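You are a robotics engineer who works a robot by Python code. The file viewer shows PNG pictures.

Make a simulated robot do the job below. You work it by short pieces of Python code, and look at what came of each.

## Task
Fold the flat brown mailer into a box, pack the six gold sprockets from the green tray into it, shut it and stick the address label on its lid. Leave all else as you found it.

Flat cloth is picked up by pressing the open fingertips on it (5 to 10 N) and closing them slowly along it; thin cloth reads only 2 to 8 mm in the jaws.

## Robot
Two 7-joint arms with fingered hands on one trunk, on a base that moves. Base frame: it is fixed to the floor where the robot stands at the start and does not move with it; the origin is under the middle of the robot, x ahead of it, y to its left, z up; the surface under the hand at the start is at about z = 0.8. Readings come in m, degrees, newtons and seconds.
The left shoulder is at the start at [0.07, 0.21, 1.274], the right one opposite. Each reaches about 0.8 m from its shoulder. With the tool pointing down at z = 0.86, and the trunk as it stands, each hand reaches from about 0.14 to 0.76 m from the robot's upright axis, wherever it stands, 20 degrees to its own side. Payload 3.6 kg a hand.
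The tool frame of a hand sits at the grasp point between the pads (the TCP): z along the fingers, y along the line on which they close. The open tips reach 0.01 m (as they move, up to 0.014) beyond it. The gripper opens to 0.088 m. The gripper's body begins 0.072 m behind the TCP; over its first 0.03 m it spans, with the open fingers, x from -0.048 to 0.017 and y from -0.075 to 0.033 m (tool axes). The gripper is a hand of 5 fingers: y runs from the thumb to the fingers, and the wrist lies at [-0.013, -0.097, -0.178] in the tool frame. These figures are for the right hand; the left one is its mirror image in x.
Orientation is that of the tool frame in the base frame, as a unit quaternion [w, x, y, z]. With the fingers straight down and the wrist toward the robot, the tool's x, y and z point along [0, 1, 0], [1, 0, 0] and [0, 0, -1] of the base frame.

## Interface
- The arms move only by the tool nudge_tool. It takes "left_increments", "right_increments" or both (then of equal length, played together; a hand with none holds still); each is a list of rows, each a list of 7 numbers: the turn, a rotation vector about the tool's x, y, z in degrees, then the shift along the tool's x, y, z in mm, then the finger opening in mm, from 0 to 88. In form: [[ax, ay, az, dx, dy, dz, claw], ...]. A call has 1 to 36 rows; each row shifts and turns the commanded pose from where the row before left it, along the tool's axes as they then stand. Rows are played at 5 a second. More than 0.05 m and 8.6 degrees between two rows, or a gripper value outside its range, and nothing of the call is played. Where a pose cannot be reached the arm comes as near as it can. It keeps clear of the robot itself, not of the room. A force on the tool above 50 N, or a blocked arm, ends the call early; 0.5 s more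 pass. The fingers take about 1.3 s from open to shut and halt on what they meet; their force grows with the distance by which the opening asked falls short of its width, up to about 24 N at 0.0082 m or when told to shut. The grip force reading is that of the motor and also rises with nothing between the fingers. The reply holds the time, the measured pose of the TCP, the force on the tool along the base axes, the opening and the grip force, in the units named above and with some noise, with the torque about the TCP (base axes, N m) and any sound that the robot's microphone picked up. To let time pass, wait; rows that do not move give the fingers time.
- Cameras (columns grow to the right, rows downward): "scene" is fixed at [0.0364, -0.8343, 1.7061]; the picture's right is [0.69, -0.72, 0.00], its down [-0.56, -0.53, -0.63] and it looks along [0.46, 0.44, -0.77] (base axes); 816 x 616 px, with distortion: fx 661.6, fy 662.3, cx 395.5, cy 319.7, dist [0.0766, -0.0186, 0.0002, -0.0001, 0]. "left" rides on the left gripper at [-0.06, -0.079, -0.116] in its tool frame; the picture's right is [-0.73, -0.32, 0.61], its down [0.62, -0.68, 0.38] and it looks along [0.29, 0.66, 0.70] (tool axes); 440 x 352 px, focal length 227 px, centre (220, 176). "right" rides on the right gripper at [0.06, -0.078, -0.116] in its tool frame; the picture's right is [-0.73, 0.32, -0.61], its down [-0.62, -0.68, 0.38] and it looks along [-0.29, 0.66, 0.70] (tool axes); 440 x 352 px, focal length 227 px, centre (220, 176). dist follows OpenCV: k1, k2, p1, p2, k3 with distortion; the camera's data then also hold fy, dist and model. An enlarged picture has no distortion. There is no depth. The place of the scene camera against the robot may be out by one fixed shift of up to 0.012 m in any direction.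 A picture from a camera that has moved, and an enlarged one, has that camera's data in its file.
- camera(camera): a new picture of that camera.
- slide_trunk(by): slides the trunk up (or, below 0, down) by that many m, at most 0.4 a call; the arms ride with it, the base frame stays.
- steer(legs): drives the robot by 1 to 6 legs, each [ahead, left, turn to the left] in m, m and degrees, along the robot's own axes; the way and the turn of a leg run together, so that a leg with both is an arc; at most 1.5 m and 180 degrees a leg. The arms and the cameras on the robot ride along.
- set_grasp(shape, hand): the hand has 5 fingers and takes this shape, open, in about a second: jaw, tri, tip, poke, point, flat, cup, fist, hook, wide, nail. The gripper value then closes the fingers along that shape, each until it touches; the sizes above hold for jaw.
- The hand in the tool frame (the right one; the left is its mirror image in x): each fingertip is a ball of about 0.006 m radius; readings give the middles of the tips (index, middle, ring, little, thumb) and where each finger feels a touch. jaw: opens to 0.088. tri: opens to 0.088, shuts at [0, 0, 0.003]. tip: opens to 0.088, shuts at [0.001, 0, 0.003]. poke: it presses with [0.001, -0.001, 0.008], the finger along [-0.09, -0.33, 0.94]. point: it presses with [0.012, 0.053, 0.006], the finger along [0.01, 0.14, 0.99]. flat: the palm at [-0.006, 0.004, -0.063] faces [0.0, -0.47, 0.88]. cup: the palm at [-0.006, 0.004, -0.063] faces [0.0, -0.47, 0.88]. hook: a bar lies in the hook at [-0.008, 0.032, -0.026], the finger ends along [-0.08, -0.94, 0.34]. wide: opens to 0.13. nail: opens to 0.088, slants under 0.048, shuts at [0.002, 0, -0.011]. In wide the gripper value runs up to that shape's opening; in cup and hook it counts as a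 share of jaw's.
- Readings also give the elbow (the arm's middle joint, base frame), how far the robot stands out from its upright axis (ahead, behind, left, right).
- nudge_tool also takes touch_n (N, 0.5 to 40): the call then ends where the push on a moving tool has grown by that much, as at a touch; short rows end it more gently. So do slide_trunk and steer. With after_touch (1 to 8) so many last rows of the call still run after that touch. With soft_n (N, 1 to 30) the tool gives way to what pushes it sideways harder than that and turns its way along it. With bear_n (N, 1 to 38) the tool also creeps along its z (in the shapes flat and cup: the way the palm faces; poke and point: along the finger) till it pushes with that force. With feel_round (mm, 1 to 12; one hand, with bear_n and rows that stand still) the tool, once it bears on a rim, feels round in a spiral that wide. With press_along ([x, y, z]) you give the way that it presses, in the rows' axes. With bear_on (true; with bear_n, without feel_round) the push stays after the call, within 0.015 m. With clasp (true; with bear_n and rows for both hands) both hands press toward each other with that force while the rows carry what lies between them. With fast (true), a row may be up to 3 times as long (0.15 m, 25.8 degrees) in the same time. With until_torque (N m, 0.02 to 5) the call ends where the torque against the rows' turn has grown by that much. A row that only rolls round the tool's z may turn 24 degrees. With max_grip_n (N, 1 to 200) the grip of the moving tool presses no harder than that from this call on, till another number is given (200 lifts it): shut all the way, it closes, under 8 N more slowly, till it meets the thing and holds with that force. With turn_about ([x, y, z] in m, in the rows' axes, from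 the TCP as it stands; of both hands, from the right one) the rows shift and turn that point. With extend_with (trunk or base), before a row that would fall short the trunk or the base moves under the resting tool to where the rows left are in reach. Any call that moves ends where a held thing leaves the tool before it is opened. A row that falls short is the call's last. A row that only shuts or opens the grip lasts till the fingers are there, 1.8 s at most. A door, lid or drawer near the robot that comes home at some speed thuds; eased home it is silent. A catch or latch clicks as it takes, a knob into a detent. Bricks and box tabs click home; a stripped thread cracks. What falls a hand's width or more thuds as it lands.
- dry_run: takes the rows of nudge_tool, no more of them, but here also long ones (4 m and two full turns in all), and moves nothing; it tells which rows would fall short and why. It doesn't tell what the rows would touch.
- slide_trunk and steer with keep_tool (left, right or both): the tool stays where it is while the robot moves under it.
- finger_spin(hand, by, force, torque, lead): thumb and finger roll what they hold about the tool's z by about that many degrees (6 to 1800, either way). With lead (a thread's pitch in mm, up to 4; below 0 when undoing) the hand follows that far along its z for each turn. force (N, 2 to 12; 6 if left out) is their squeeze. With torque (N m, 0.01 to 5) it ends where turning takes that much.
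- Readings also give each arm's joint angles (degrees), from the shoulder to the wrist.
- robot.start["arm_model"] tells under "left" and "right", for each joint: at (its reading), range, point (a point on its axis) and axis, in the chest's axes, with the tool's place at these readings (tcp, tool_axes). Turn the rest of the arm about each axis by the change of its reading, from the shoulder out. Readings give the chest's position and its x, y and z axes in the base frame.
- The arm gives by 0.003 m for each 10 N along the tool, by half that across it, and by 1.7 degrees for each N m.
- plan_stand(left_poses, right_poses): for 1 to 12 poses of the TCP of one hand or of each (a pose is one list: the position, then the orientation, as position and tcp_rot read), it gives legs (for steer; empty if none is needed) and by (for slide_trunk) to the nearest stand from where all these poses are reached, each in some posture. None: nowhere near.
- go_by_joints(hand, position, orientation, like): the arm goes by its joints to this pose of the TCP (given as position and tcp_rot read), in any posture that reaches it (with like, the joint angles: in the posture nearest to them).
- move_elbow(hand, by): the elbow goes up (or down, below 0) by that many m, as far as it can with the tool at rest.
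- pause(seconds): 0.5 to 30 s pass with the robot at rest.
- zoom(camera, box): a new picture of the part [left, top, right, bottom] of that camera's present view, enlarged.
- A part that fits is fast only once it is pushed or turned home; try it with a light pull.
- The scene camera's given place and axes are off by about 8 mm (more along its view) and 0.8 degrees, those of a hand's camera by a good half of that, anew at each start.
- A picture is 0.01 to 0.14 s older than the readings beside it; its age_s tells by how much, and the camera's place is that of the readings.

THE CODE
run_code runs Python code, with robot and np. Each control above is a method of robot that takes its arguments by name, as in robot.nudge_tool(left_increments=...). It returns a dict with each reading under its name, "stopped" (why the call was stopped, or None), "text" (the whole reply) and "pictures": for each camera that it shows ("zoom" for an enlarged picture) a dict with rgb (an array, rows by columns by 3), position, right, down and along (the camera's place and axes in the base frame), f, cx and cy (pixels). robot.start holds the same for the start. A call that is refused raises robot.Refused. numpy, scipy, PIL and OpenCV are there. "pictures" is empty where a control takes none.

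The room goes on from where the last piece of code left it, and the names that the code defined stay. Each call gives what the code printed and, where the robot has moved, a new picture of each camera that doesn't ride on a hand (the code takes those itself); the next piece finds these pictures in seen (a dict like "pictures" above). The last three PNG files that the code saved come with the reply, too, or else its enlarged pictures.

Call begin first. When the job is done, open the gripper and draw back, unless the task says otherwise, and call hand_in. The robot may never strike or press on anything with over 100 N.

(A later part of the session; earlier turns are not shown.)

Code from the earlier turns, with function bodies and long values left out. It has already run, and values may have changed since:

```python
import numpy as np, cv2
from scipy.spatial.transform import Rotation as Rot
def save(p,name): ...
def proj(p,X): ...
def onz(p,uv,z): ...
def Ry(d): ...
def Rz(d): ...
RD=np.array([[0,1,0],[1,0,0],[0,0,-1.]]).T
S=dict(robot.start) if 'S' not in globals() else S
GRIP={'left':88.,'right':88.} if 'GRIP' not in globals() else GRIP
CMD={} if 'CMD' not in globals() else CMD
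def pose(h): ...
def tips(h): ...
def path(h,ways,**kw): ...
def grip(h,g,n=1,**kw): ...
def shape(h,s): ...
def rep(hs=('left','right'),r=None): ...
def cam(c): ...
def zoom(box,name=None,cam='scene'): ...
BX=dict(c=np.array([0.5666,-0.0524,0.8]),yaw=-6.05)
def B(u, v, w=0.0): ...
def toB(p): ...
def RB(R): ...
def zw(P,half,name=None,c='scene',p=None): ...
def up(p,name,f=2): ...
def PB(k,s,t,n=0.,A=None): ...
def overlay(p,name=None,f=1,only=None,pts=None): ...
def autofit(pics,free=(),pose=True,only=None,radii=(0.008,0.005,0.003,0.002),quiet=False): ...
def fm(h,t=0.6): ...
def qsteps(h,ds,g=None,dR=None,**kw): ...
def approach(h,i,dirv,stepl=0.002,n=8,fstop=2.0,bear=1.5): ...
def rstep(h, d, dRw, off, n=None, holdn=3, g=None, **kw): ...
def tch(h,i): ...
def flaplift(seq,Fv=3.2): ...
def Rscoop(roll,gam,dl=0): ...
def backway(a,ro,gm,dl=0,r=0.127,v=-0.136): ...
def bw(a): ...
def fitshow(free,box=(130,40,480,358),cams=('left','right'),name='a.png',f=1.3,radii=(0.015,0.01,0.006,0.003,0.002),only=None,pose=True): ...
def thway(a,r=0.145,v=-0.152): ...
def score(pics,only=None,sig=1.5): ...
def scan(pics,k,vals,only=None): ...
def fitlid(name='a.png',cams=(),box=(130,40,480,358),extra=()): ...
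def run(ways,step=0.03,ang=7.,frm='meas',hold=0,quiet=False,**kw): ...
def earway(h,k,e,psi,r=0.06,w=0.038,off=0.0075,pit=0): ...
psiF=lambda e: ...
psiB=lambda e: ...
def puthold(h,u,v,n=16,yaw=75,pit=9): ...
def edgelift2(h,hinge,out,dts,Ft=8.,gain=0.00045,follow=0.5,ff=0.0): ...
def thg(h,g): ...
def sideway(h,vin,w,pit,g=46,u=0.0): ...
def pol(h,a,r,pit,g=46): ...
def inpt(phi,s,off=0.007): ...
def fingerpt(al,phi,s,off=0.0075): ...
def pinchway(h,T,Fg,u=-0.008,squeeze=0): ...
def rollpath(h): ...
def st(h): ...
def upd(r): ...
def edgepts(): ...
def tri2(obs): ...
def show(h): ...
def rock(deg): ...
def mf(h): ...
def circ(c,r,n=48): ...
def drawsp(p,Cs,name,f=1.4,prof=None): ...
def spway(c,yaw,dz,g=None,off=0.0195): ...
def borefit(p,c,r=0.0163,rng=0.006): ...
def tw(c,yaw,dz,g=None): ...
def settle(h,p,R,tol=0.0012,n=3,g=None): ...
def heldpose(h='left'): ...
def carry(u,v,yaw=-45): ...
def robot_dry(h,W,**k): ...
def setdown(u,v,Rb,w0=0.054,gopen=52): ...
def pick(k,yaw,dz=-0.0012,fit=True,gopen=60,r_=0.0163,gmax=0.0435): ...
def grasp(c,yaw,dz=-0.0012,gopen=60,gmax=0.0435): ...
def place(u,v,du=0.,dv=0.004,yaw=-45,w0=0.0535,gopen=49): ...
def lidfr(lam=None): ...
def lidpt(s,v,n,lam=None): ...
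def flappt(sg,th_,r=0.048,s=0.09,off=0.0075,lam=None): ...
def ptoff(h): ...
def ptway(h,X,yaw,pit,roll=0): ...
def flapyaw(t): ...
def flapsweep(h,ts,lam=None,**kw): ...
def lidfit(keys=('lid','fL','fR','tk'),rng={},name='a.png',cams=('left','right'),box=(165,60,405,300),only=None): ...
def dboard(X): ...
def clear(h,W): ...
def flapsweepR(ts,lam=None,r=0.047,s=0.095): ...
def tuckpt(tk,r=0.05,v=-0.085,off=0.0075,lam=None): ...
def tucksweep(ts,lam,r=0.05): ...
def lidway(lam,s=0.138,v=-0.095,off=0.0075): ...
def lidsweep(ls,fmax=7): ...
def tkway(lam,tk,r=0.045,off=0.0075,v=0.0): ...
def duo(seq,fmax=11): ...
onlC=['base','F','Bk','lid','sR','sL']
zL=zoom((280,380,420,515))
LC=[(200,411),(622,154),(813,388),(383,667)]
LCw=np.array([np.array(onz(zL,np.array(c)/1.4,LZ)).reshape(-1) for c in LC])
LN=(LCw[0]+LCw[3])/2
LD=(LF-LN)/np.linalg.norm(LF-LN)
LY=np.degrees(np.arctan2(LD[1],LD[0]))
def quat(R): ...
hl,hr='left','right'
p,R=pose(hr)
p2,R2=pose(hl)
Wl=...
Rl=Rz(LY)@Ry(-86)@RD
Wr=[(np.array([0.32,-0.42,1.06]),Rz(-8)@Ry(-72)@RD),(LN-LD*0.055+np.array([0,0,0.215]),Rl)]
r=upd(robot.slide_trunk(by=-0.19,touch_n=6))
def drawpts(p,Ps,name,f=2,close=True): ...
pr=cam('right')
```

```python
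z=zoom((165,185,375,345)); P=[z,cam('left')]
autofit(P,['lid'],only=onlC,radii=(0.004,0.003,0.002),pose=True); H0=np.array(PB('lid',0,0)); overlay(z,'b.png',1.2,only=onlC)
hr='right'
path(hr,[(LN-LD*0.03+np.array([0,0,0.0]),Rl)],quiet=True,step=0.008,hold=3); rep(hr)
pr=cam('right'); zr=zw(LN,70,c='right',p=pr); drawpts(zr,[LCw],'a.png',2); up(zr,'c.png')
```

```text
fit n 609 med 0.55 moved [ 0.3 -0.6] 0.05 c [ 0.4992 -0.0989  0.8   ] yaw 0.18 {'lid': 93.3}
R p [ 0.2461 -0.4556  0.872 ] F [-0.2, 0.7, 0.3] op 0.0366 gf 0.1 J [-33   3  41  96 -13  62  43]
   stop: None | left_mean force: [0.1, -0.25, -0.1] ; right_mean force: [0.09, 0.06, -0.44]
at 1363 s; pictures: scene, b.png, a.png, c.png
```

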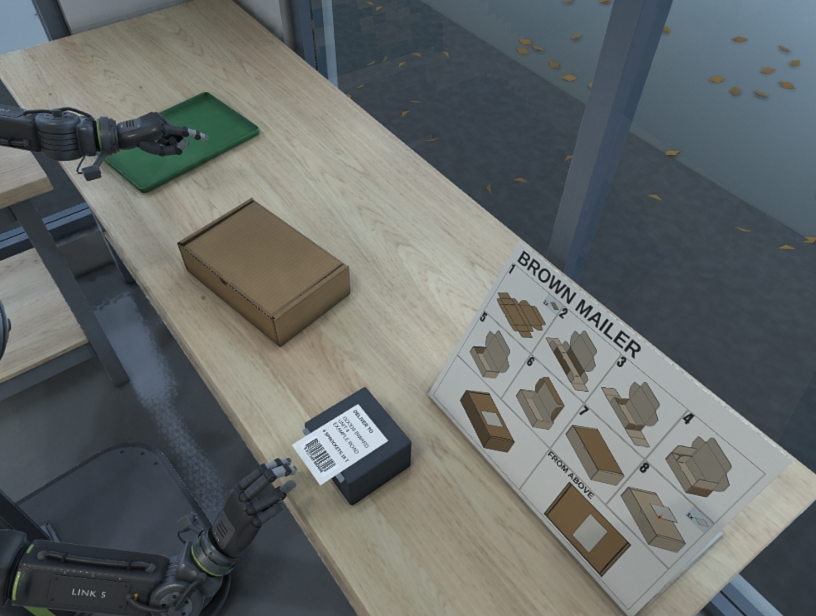

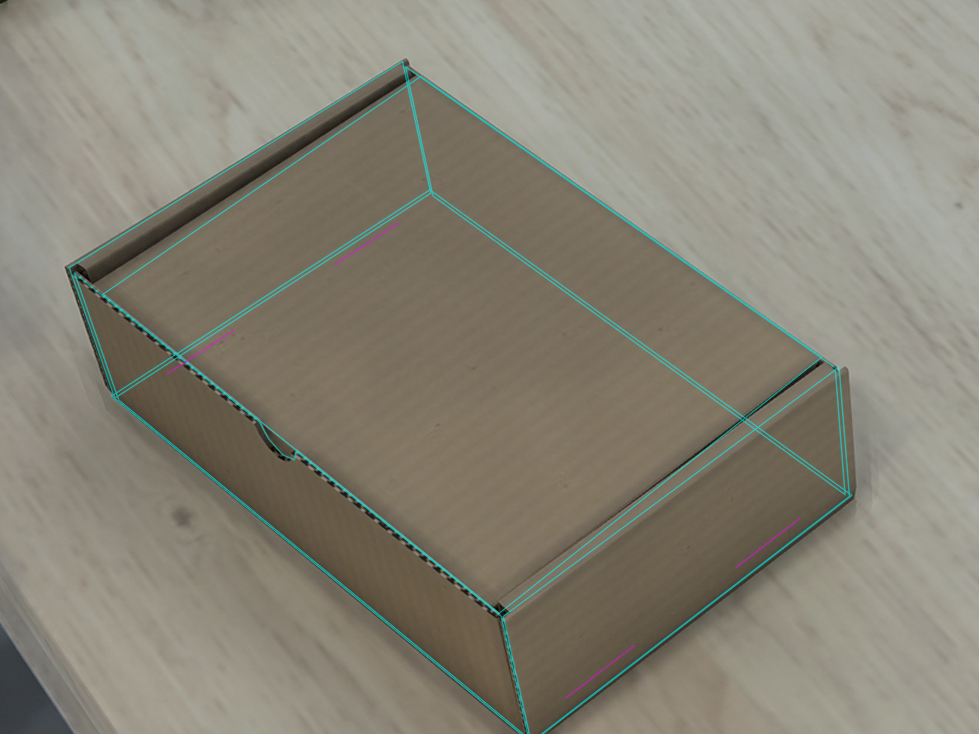

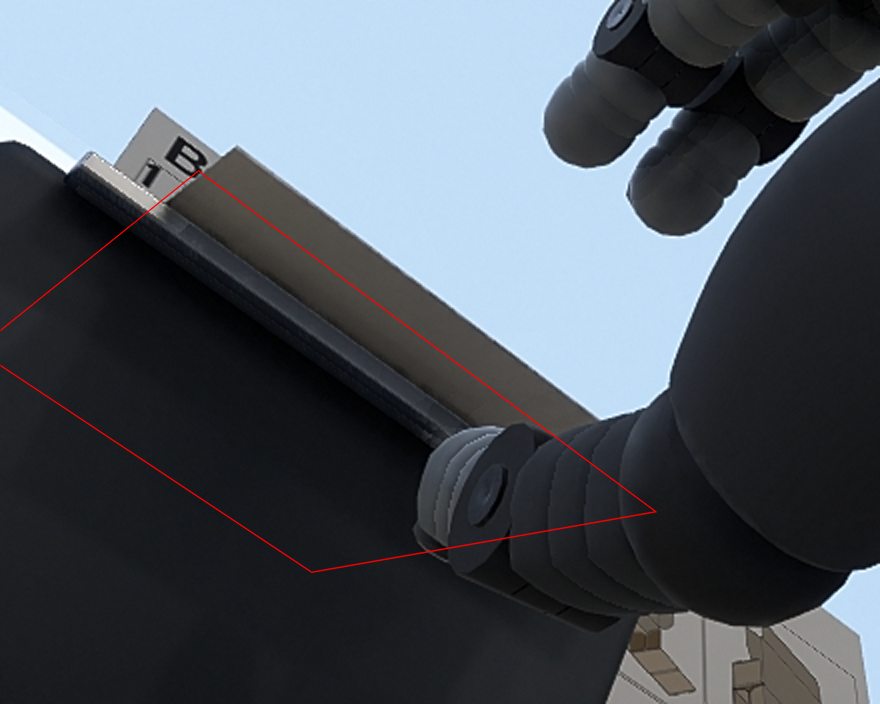

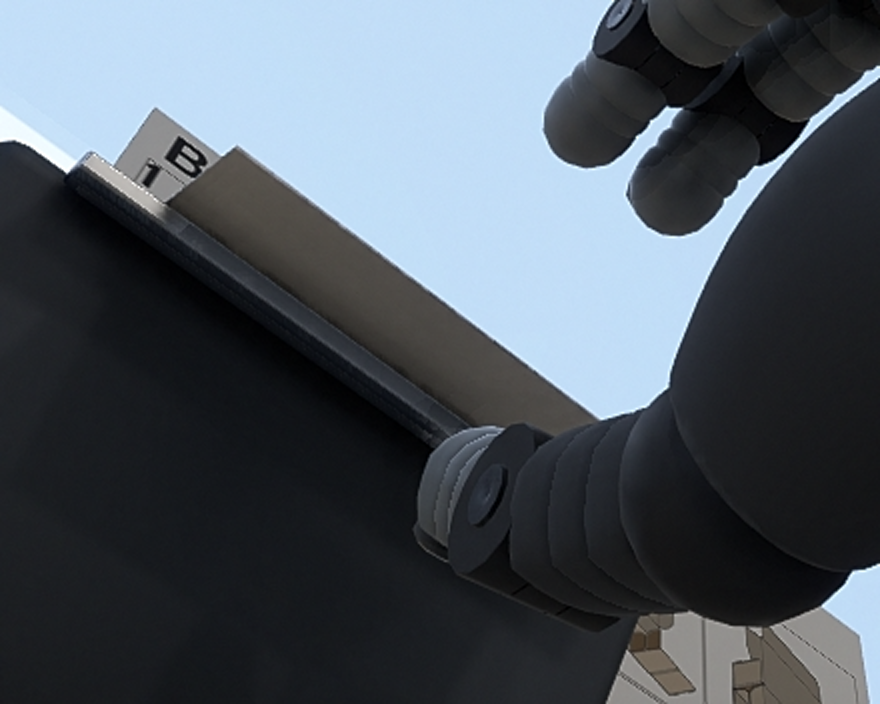

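```python
X=tri2([(zL,np.array(LC[0])/1.4),(zr,np.array((238,146))/2)]); print('corner',X.round(4),LCw[0].round(4),(proj(zL,X)[0]*1.4).round(1),(proj(zr,X)[0]*2).round(1))
Xb=tri2([(zL,np.array((266,318))/1.4),(zr,np.array((91,152))/2)]); print('bar',Xb.round(4),(proj(zL,Xb)[0]*1.4).round(1),(proj(zr,Xb)[0]*2).round(1), (Xb-LN)@LD)
zs=zoom((250,420,350,510)); T=tips('right')
def drawballs(p,T,name,f=1.3,r=0.006):
    im=cv2.resize(np.asarray(p['rgb']),None,fx=f,fy=f,interpolation=cv2.INTER_CUBIC).copy()
    for t in T:
        q=proj(p,t)[0]*f; d=(t-np.array(p['position']))@np.array(p['along']); cv2.circle(im,tuple(np.round(q).astype(int)),int(r*p['f']*f/d),(255,0,0),1,cv2.LINE_AA)
    save(im,name)
drawballs(zs,T[[0,1,4]],'a.png')
```

```text
corner [ 0.2818 -0.4272  0.8786] [ 0.2832 -0.4251  0.8735] [199.1 409.8] [239.1 148.4]
bar [ 0.3081 -0.4199  0.8773] [265.4 317.2] [ 91.7 153.5] 0.023345633560861376
at 1363 s; pictures: a.png
```

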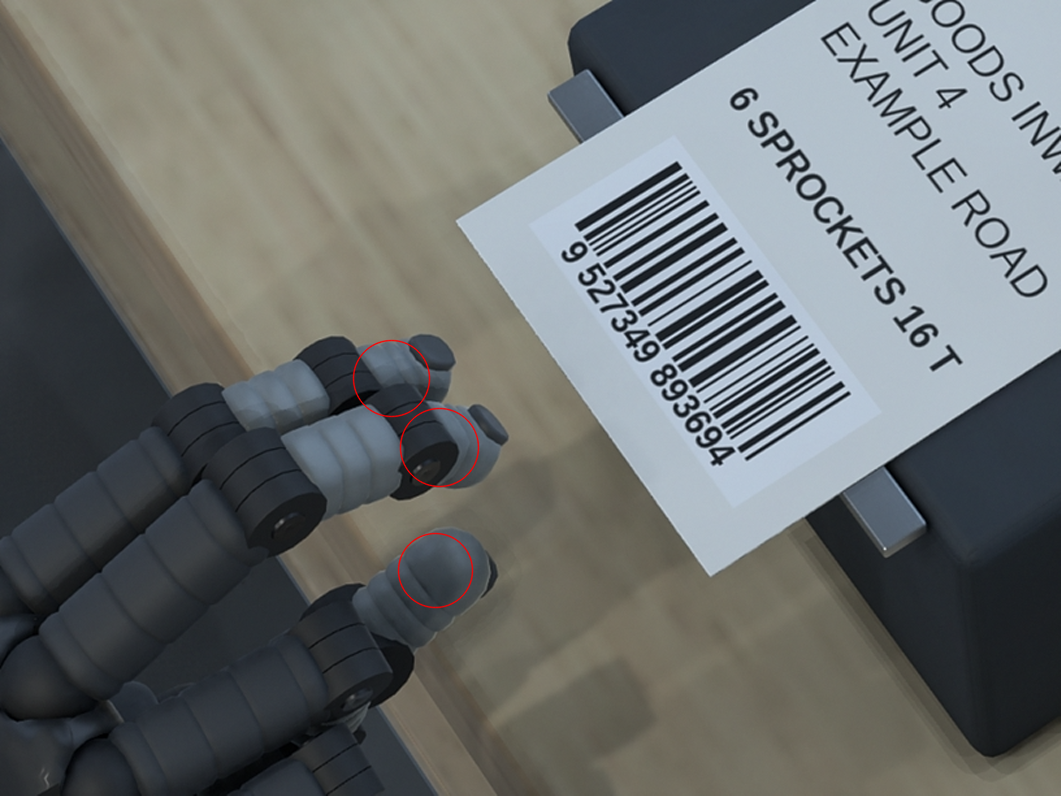

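```python
dpx=np.array([-14,2.])
X=tri2([(zL,(np.array(LC[0])+dpx)/1.4),(zr,np.array((238,146))/2)]); print('corner',X.round(4),(proj(zr,X)[0]*2).round(1))
Xb=tri2([(zL,(np.array((266,318))+dpx)/1.4),(zr,np.array((91,152))/2)]); print('bar',Xb.round(4),(proj(zr,Xb)[0]*2).round(1))
LZ=float(X[2]); LCw=np.array([np.array(onz(zL,(np.array(c)+dpx)/1.4,LZ)).reshape(-1) for c in LC])
LN=(LCw[0]+LCw[3])/2; LF=(LCw[1]+LCw[2])/2; LD=(LF-LN)/np.linalg.norm(LF-LN); LY=np.degrees(np.arctan2(LD[1],LD[0])); print(LN,LF,LY,np.linalg.norm(LF-LN),'bar at',(Xb-LN)@LD)
Rl=Rz(LY)@Ry(-88)@RD
Pg=LN+LD*0.008
print(robot_dry(hr,[(Pg,Rl),(Pg+[0,0,0.05]-LD*0.03,Rl)])['text'][:200])
path(hr,[(LN-LD*0.02,Rl,26)],quiet=True,step=0.006,hold=2)
r=path(hr,[(Pg,Rl,26)],quiet=True,step=0.004,hold=2,touch_n=2); print(r['stopped'])
print(settle(hr,Pg,Rl,tol=0.001)); rep(hr)
zr=zw(LN,70,c='right'); drawpts(zr,[LCw],'a.png',2); zs=zoom((270,410,370,500)); up(zs,'b.png',1.3)
```

```text
corner [ 0.2795 -0.4258  0.8777] [236.4 142.6]
bar [ 0.3057 -0.4185  0.8766] [ 89.  147.6]
[ 0.2726 -0.4627  0.8777] [ 0.3842 -0.484   0.8777] -10.768618357100088 0.11358894511109266 bar at 0.024225634215634232
every row is in reach
right fingertips at the last pose, as now bent (base frame): [[0.257, -0.454, 0.952], [0.254, -0.468, 0.952], [0.203, -0.472, 0.923], [0.195, -0.481, 0.922], [0.253, -0.46, 0.903
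None
[-0.001   0.0013 -0.0009]
R p [ 0.2794 -0.4629  0.8768] F [0.3, 0.7, 0.4] op 0.0237 gf 0.0 J [-33  12  31  94   2  60  30]
   stop: None | left_mean force: [0.08, 0.14, 0.31] ; right_mean force: [-0.08, 0.31, 0.03]
at 1369 s; pictures: scene, a.png, b.png
```

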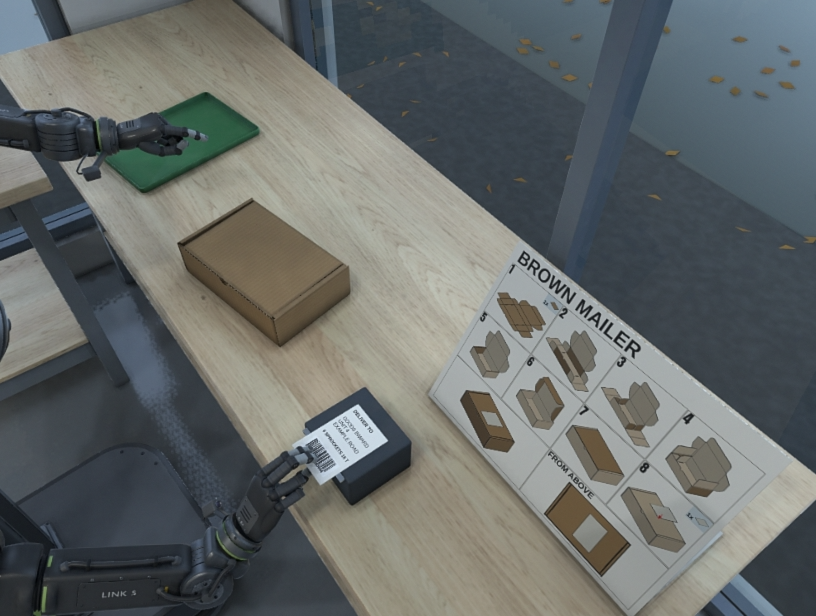

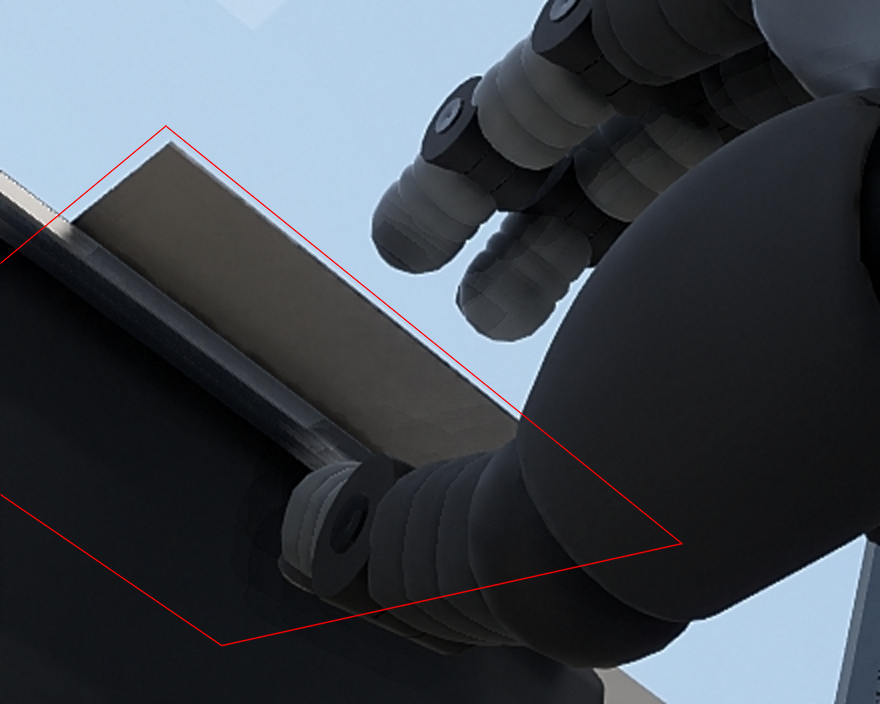

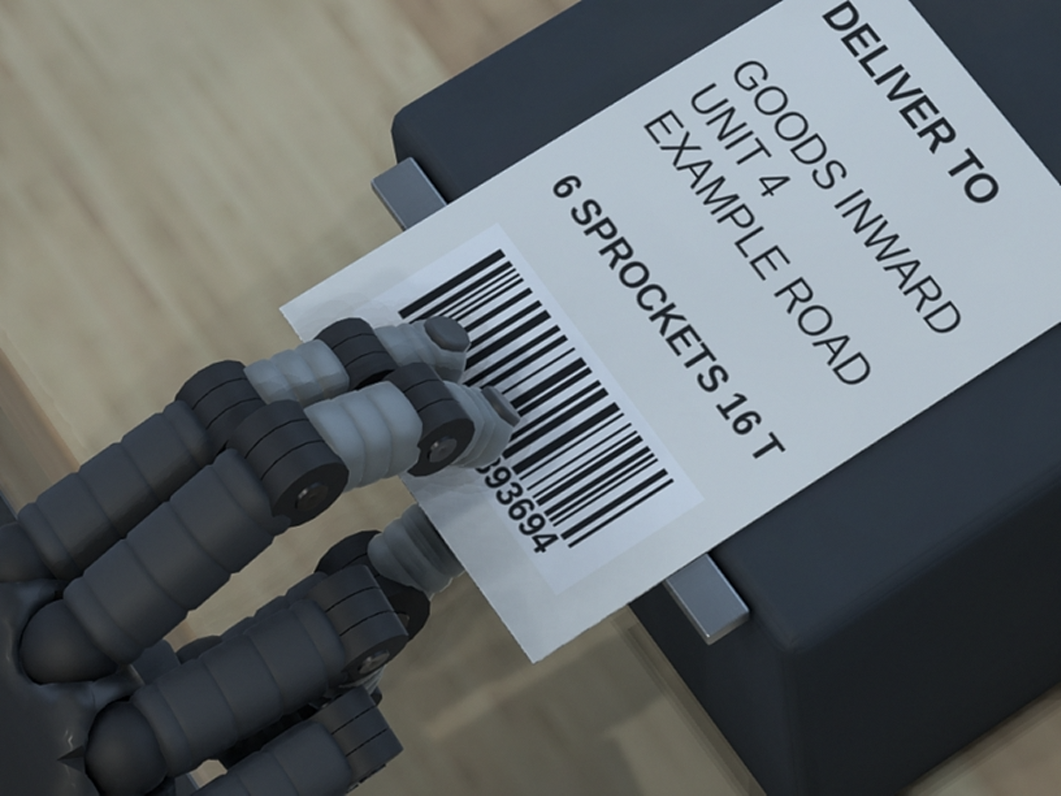

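```python
hr='right'
upd(robot.nudge_tool(right_increments=[[0,0,0,0,0,0,g] for g in (20,14,10,10)],max_grip_n=5)); GRIP[hr]=10; rep(hr); print(np.array(S['right_fingertips'])[[0,1,4]])
upd(robot.nudge_tool(right_increments=[[0,0,0,0,0,0,g] for g in (6,3,0,0,0,0,0)],max_grip_n=5)); GRIP[hr]=0; rep(hr); print(np.array(S['right_fingertips'])[[0,1,4]])
zr=zw(LN,70,c='right'); up(zr,'a.png',2); zs=zoom((275,390,415,500)); up(zs,'b.png',1.3)
```

```text
R p [ 0.2798 -0.4655  0.8771] F [0.1, -0.5, -0.2] op 0.0116 gf 0.1 J [-33  12  31  94   2  60  30]
   stop: None | left_mean force: [-0.15, 0.11, 0.0] ; right_mean force: [-0.02, 0.08, -0.07]
[[ 0.0063  0.0121  0.0031]
 [-0.0073  0.0117  0.0038]
 [ 0.0004 -0.012   0.0019]]
R p [ 0.2798 -0.4655  0.8771] F [1.0, -0.1, 0.6] op 0.0027 gf 5.3 J [-33  12  31  94   2  60  30]
   stop: None | left_mean force: [-0.15, -0.01, 0.07] ; right_mean force: [0.17, -0.12, 0.23] ; right_touch: [[0.0072, 0.0008, 0.0027], [-0.0064, -0.0001, 0.0032], -, -, [-0.0005, -0.0003, 0.0005]]
[[ 0.0067  0.0051  0.0031]
 [-0.0074  0.0053  0.0034]
 [ 0.0004 -0.0047  0.0007]]
at 1373 s; pictures: scene, a.png, b.png
```

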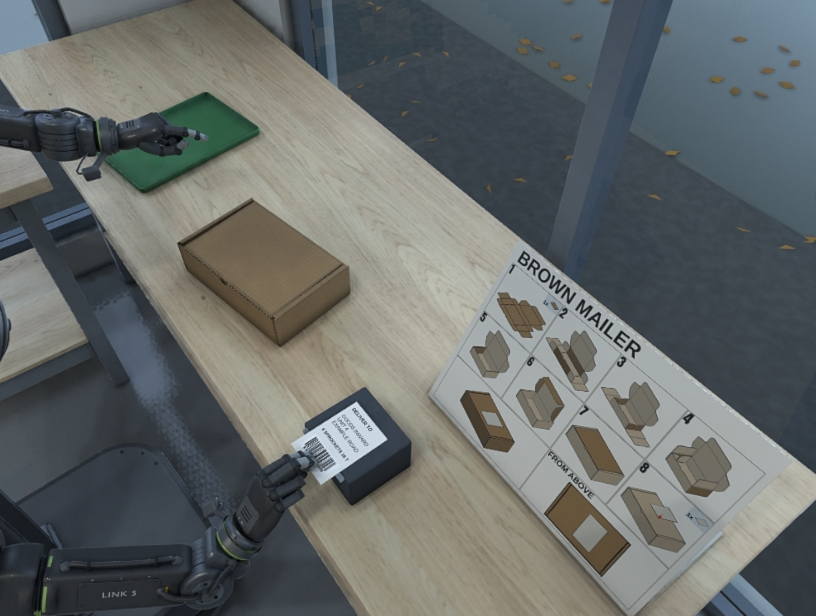

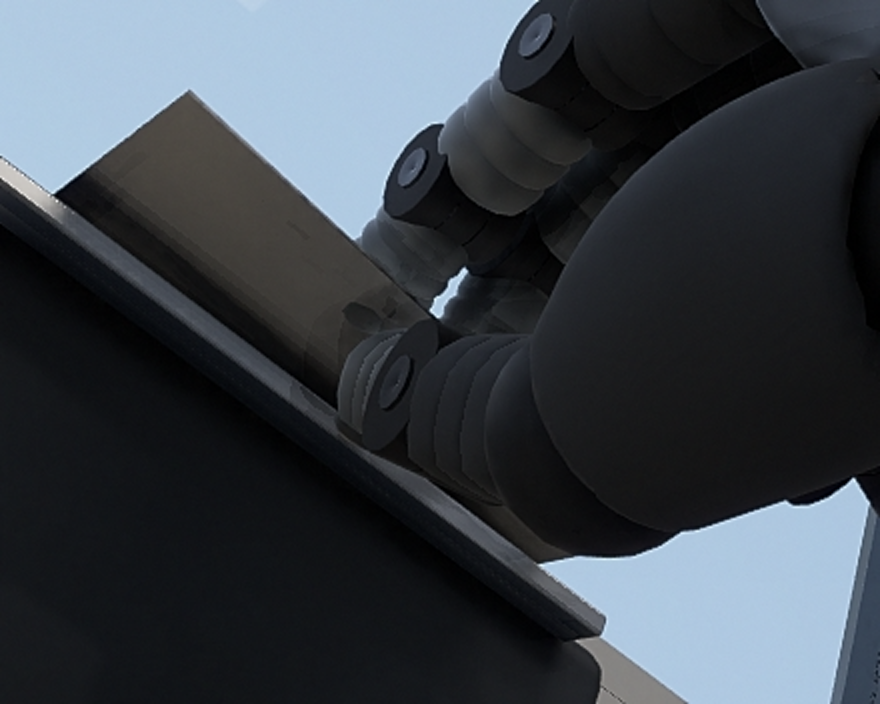

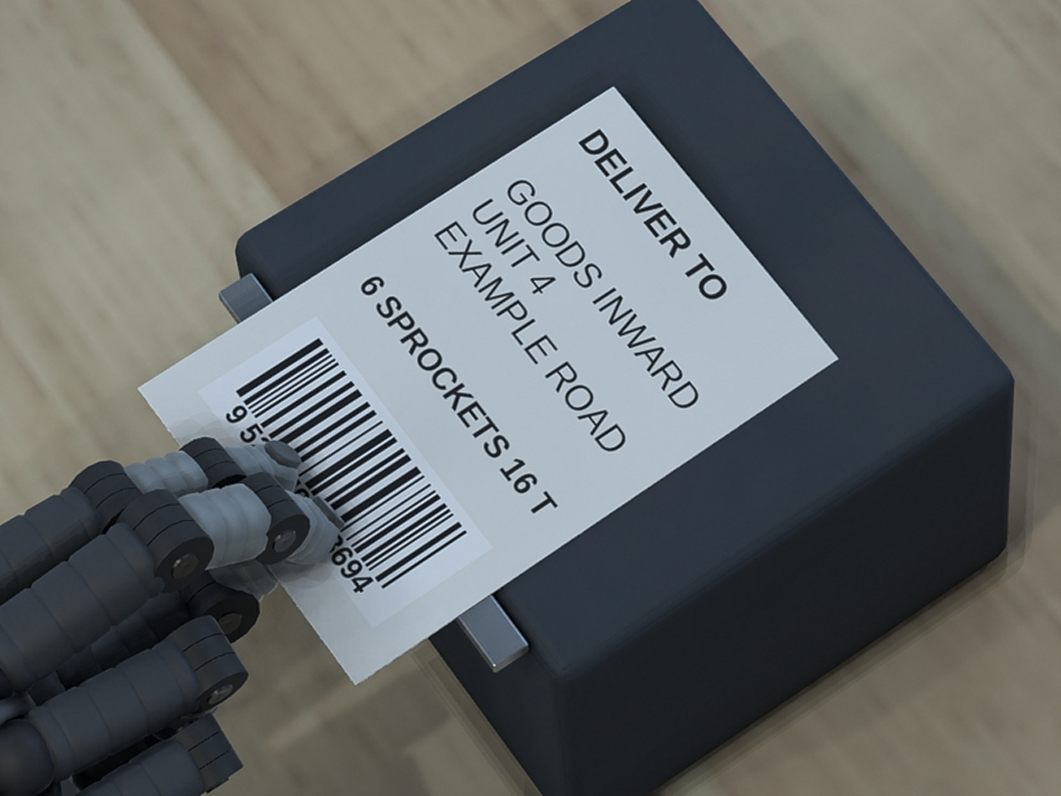

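```python
hr='right'
for d in [0.003,0.005,0.008,0.02]:
    rstep(hr,np.array([0,0,d]),np.eye(3),np.zeros(3)); print(pose(hr)[0].round(4),np.array(S['right_mean force']).round(2),S['right_opening'],S['right_touch'] if 'right_touch' in S['text'] else None)
    if np.linalg.norm(S['right_mean force'])>3: break
pr=cam('right'); up(pr,'a.png',2); zs=zoom((260,360,430,510)); up(zs,'b.png',1.3)
```

```text
[ 0.2799 -0.4653  0.8793] [0.51 0.1  0.2 ] 0.0008 [[0.0069, 0.0015, 0.0029], [-0.0077, -0.0003, 0.0033], None, None, [0.0001, 0.0006, 0.0018]]
[ 0.2799 -0.4648  0.8866] [ 0.12 -0.41  0.07] 0.002 [[0.0073, 0.0006, 0.0026], [-0.0072, 0.0003, 0.0011], None, None, [-0.0002, 0.0002, 0.0026]]
[ 0.2792 -0.4637  0.8923] [-0.22  0.16  0.21] 0.0014 [[0.0074, 0.002, 0.0033], [-0.0074, -0.0004, 0.0023], None, None, [0.0001, 0.0001, 0.0011]]
[ 0.2784 -0.4648  0.9143] [ 0.18 -0.16 -0.12] 0.0009 [[0.0068, 0.0011, 0.003], [-0.0078, 0.0004, 0.0017], None, None, [0.0, -0.0006, 0.0015]]
at 1378 s; pictures: scene, a.png, b.png
```

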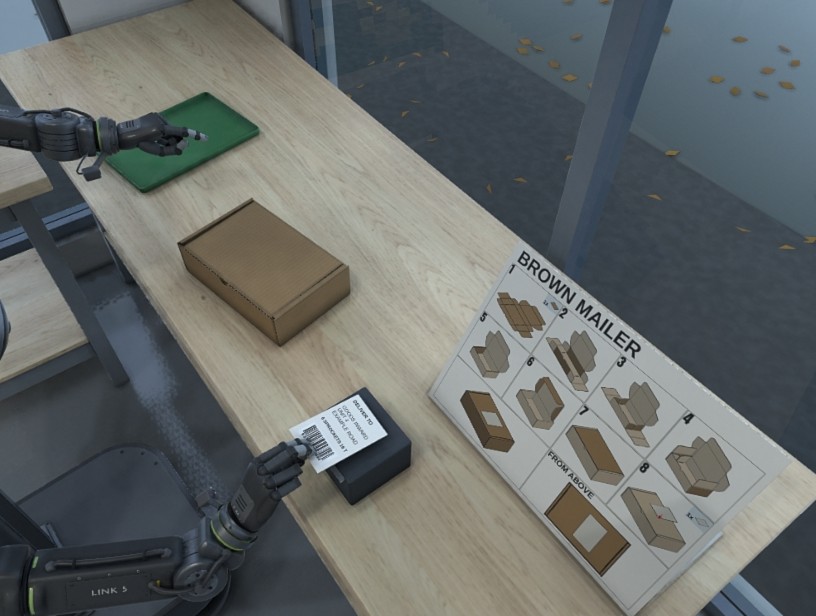

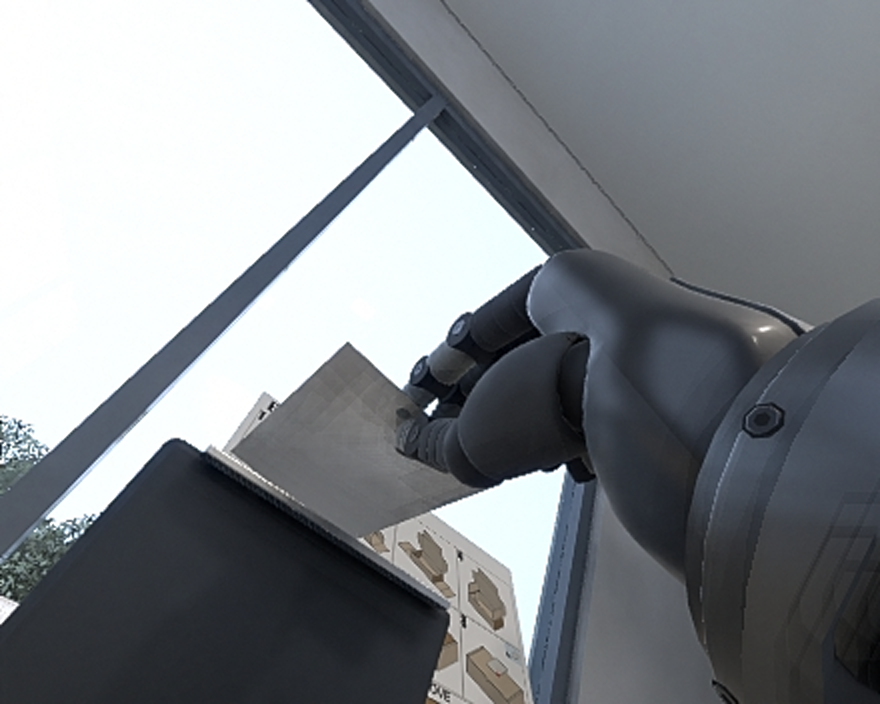

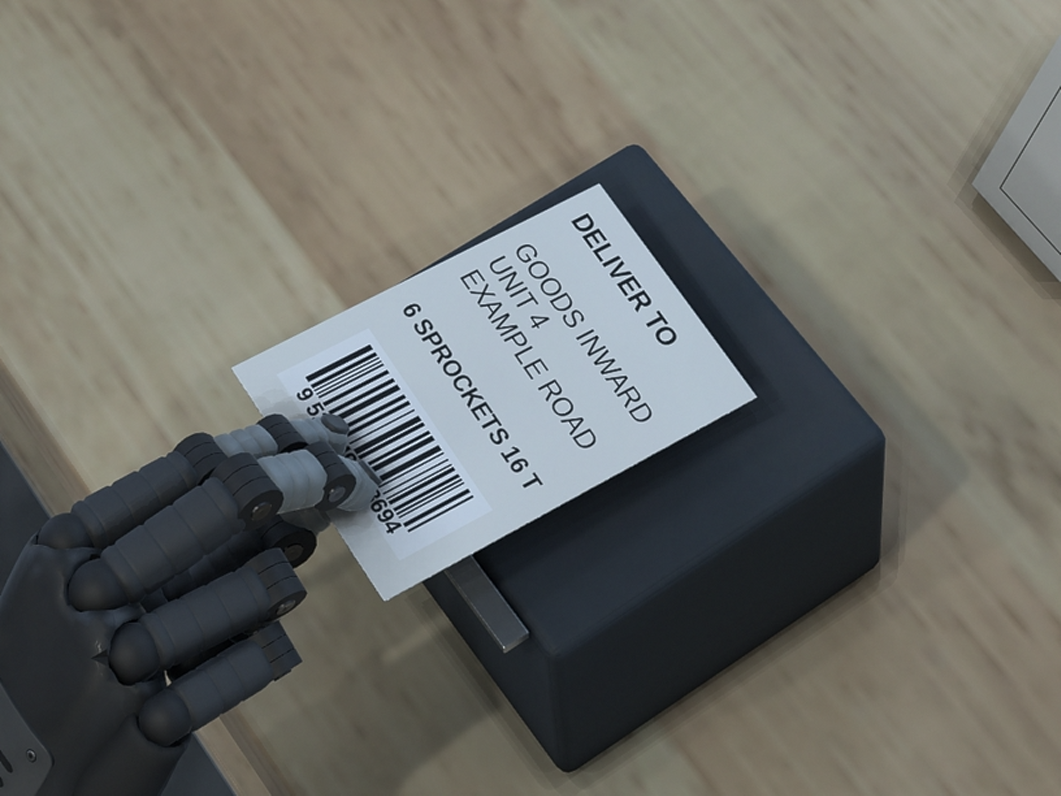

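```python
hr='right'
p,R=pose(hr)
Rq=RB(Ry(-78)@RD)
Wr=[(p+[0,0,0.04],R),(np.array([0.36,-0.33,0.975]),Rz(-5)@Ry(-84)@RD),(B(-0.04,-0.02,0.165),Rq)]
print(robot_dry(hr,Wr+[(B(-0.036,-0.02,0.115),RB(Ry(-75)@RD)),(B(-0.048,-0.02,0.087),RB(Ry(-48)@RD)),(B(-0.09,-0.02,0.095),RB(Ry(-48)@RD))])['text'][:300])
path(hr,Wr,quiet=True,step=0.015,ang=4,hold=3); rep(hr); print(S['right_elbow'])
zs=zoom((200,180,340,290)); up(zs,'a.png',1.3); pr=cam('right'); up(pr,'b.png',2); pl=cam('left'); up(pl,'c.png',2)
```

```text
every row is in reach
right fingertips at the last pose, as now bent (base frame): [[0.416, -0.112, 0.895], [0.416, -0.127, 0.894], [0.368, -0.14, 0.925], [0.364, -0.15, 0.927], [0.409, -0.119, 0.888]]
R p [ 0.4607 -0.1206  0.9613] F [-0.7, 0.2, -0.2] op 0.0018 gf 5.1 J [-19  -6 -16 120   3  13 -15]
   stop: None | left_mean force: [0.17, 0.13, 0.06] ; right_mean force: [0.24, 0.04, -0.44] ; right_touch: [[0.0071, 0.0011, 0.0018], [-0.0067, -0.0005, 0.0018], -, -, [-0.0005, 0.0004, 0.0019]]
[-0.0264, -0.157, 0.8707]
at 1385 s; pictures: scene, a.png, b.png, c.png
```

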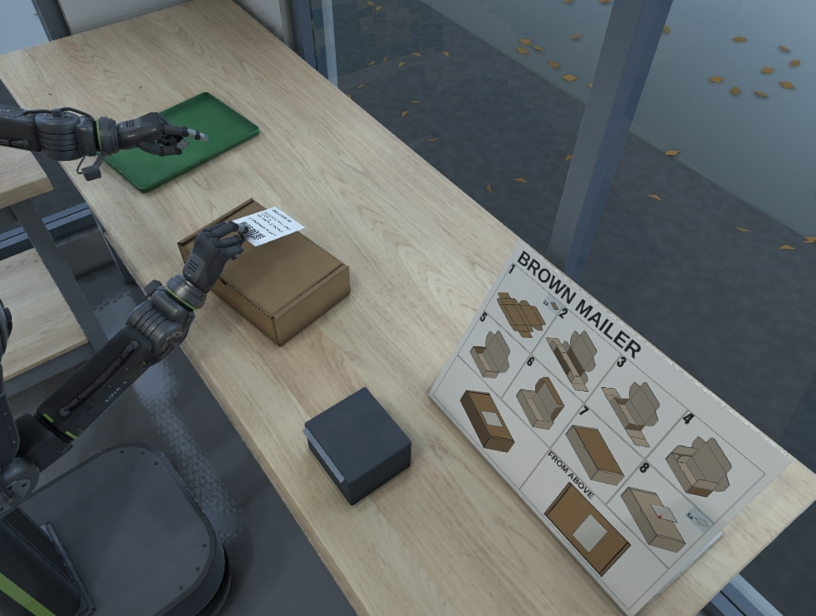

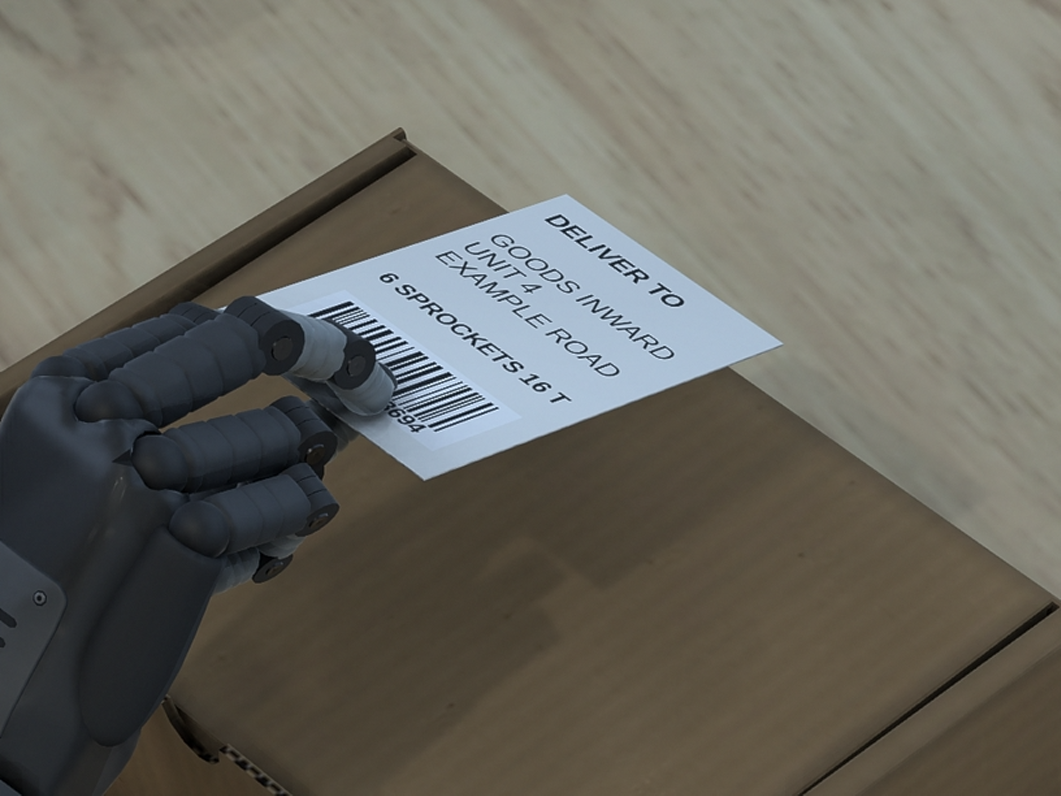

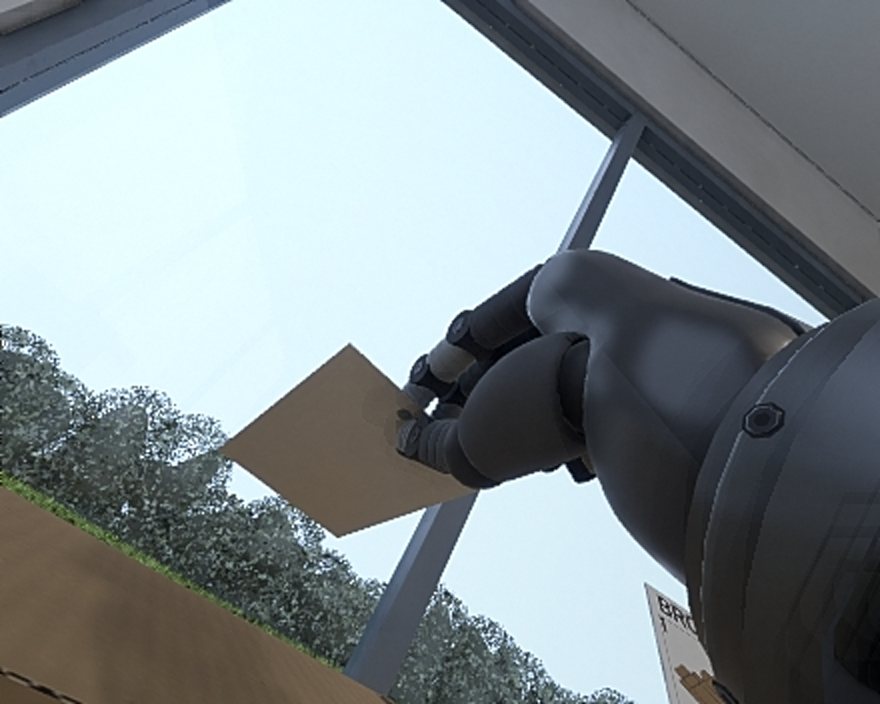

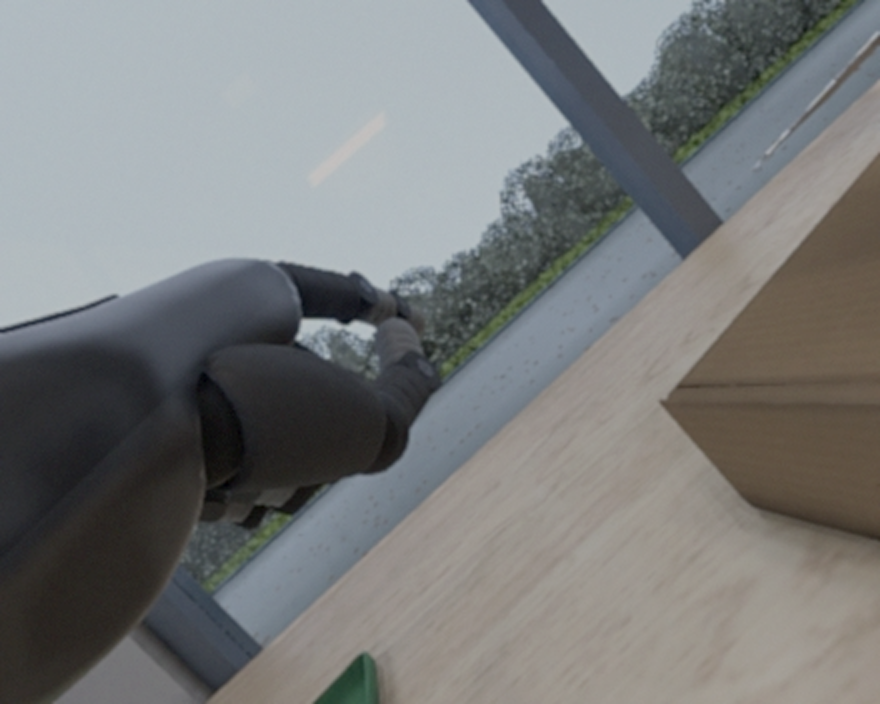

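```python
from scipy.optimize import least_squares
LLn,LWd=0.1140,0.0762
LM=np.array([[0,LWd/2,0],[LLn,LWd/2,0],[LLn,-LWd/2,0],[0,-LWd/2,0]])
def labfit(obs,p0,R0):
    def res(x):
        R=Rot.from_rotvec(x[3:]).as_matrix()@R0; C=LM@R.T+p0+x[:3]; out=[]
        for pic,f,pts in obs:
            for i,uv in pts.items():
                d=(C[i]-np.array(pic['position']))@np.array(pic['along']); out+=list((proj(pic,C[i])[0]-(np.array(uv)-(f-1)/2)/f)*d/pic['f']*1000)
        return np.array(out)
    s=least_squares(res,np.zeros(6)); R=Rot.from_rotvec(s.x[3:]).as_matrix()@R0
    print('res mm',s.fun.round(1)); return p0+s.x[:3],R
p,R=pose(hr)
pL,RLb=labfit([(zs,1.3,{0:(219,310),1:(567,194),2:(782,344),3:(424,480)}),(pr,2,{0:(350,343),1:(219,448),2:(337,537)})],p,RB(Ry(20)))
print('corners',toB(LM@RLb.T+pL).round(4)); print('ypr',Rot.from_matrix(Rz(-BX['yaw'])@RLb).as_euler('ZYX',degrees=True).round(1))
LT=(R.T@(pL-p),R.T@RLb); print(LT[0].round(4),LT[1].round(3))
```

```text
res mm [-3.3  0.2  0.5 -0.8  1.1 -0.2  1.1 -0.5  0.2  0.3  0.   0.3 -0.   1. ]
corners [[-0.0443  0.0183  0.1687]
 [ 0.0637  0.0238  0.1325]
 [ 0.0661 -0.0523  0.1281]
 [-0.0419 -0.0578  0.1643]]
ypr [ 2.9 18.5  3.5]
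[ 0.0018  0.0042 -0.0056] [[ 0.049  0.998 -0.051]
 [-0.112  0.056  0.992]
 [ 0.992 -0.043  0.115]]
at 1385 s; pictures: none, as the robot has not moved
```

```python
hr,hl='right','left'
p,R=pose(hr)
pL,RLb=labfit([(zs,1.3,{1:(567,194),2:(782,344),3:(424,480)}),(pr,2,{0:(350,343),1:(219,448),2:(337,537)})],p,RB(Ry(20)))
print('corners',toB(LM@RLb.T+pL).round(4)); print('ypr',Rot.from_matrix(Rz(-BX['yaw'])@RLb).as_euler('ZYX',degrees=True).round(1))
LT=(R.T@(pL-p),R.T@RLb)
def labway(tilt,wfar,ufar=0.057,v=-0.02):
    Rd=RB(Ry(tilt)); pn=B(ufar,v,wfar)-Rd@np.array([LLn,0,0]); Rt=Rd@LT[1].T
    return (pn-Rt@LT[0],Rt)
def labnow():
    p,R=pose(hr); return LM@(R@LT[1]).T+p+R@LT[0]
w=labway(24,0.088); print(toB(w[0]),Rot.from_matrix(w[1]@RD.T).as_euler('ZYX',degrees=True).round(1))
path(hr,[labway(22,0.105),labway(24,0.086)],quiet=True,step=0.008,ang=3,hold=3); print(settle(hr,*labway(24,0.086))); show(hr)
print(toB(labnow()).round(4))
TG=np.array([B(-0.057,0.018,0.073),B(0.057,0.018,0.075),B(0.057,-0.058,0.075),B(-0.057,-0.058,0.073)])
zs=zoom((200,200,340,310)); drawpts(zs,[labnow(),TG],'a.png',1.3); pr=cam('right'); drawpts(pr,[labnow(),TG],'b.png',2)
```

```text
res mm [-0.4 -0.4  0.2 -0.2 -0.  -0.1 -0.1  0.1 -0.1  0.1  0.4  0.5]
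corners [[-0.0455  0.0187  0.1682]
 [ 0.0626  0.024   0.1325]
 [ 0.0651 -0.052   0.1286]
 [-0.043  -0.0574  0.1643]]
ypr [ 2.8 18.2  3.1]
[-0.042  -0.0226  0.129 ] [  9.2 -72.  -11. ]
[-0.0008  0.0001  0.0007]
r tcp [-0.0428 -0.0225  0.1277] F [ 0.   0.2 -0.1] op 0.0012 gf 5.3 
   tips [[-0.039, -0.0154, 0.1314], [-0.0389, -0.0294, 0.1321], [-0.0949, -0.0417, 0.1412], [-0.0421, -0.0218, 0.1221]] 
   touch [[-0.0403, -0.0141, 0.127], [-0.0396, -0.0298, 0.1268], None, None, [-0.041, -0.0217, 0.1272]] []
[[-0.048   0.0182  0.1331]
 [ 0.0561  0.0183  0.0865]
 [ 0.0561 -0.0579  0.0864]
 [-0.0479 -0.058   0.133 ]]
at 1388 s; pictures: scene, a.png, b.png
```

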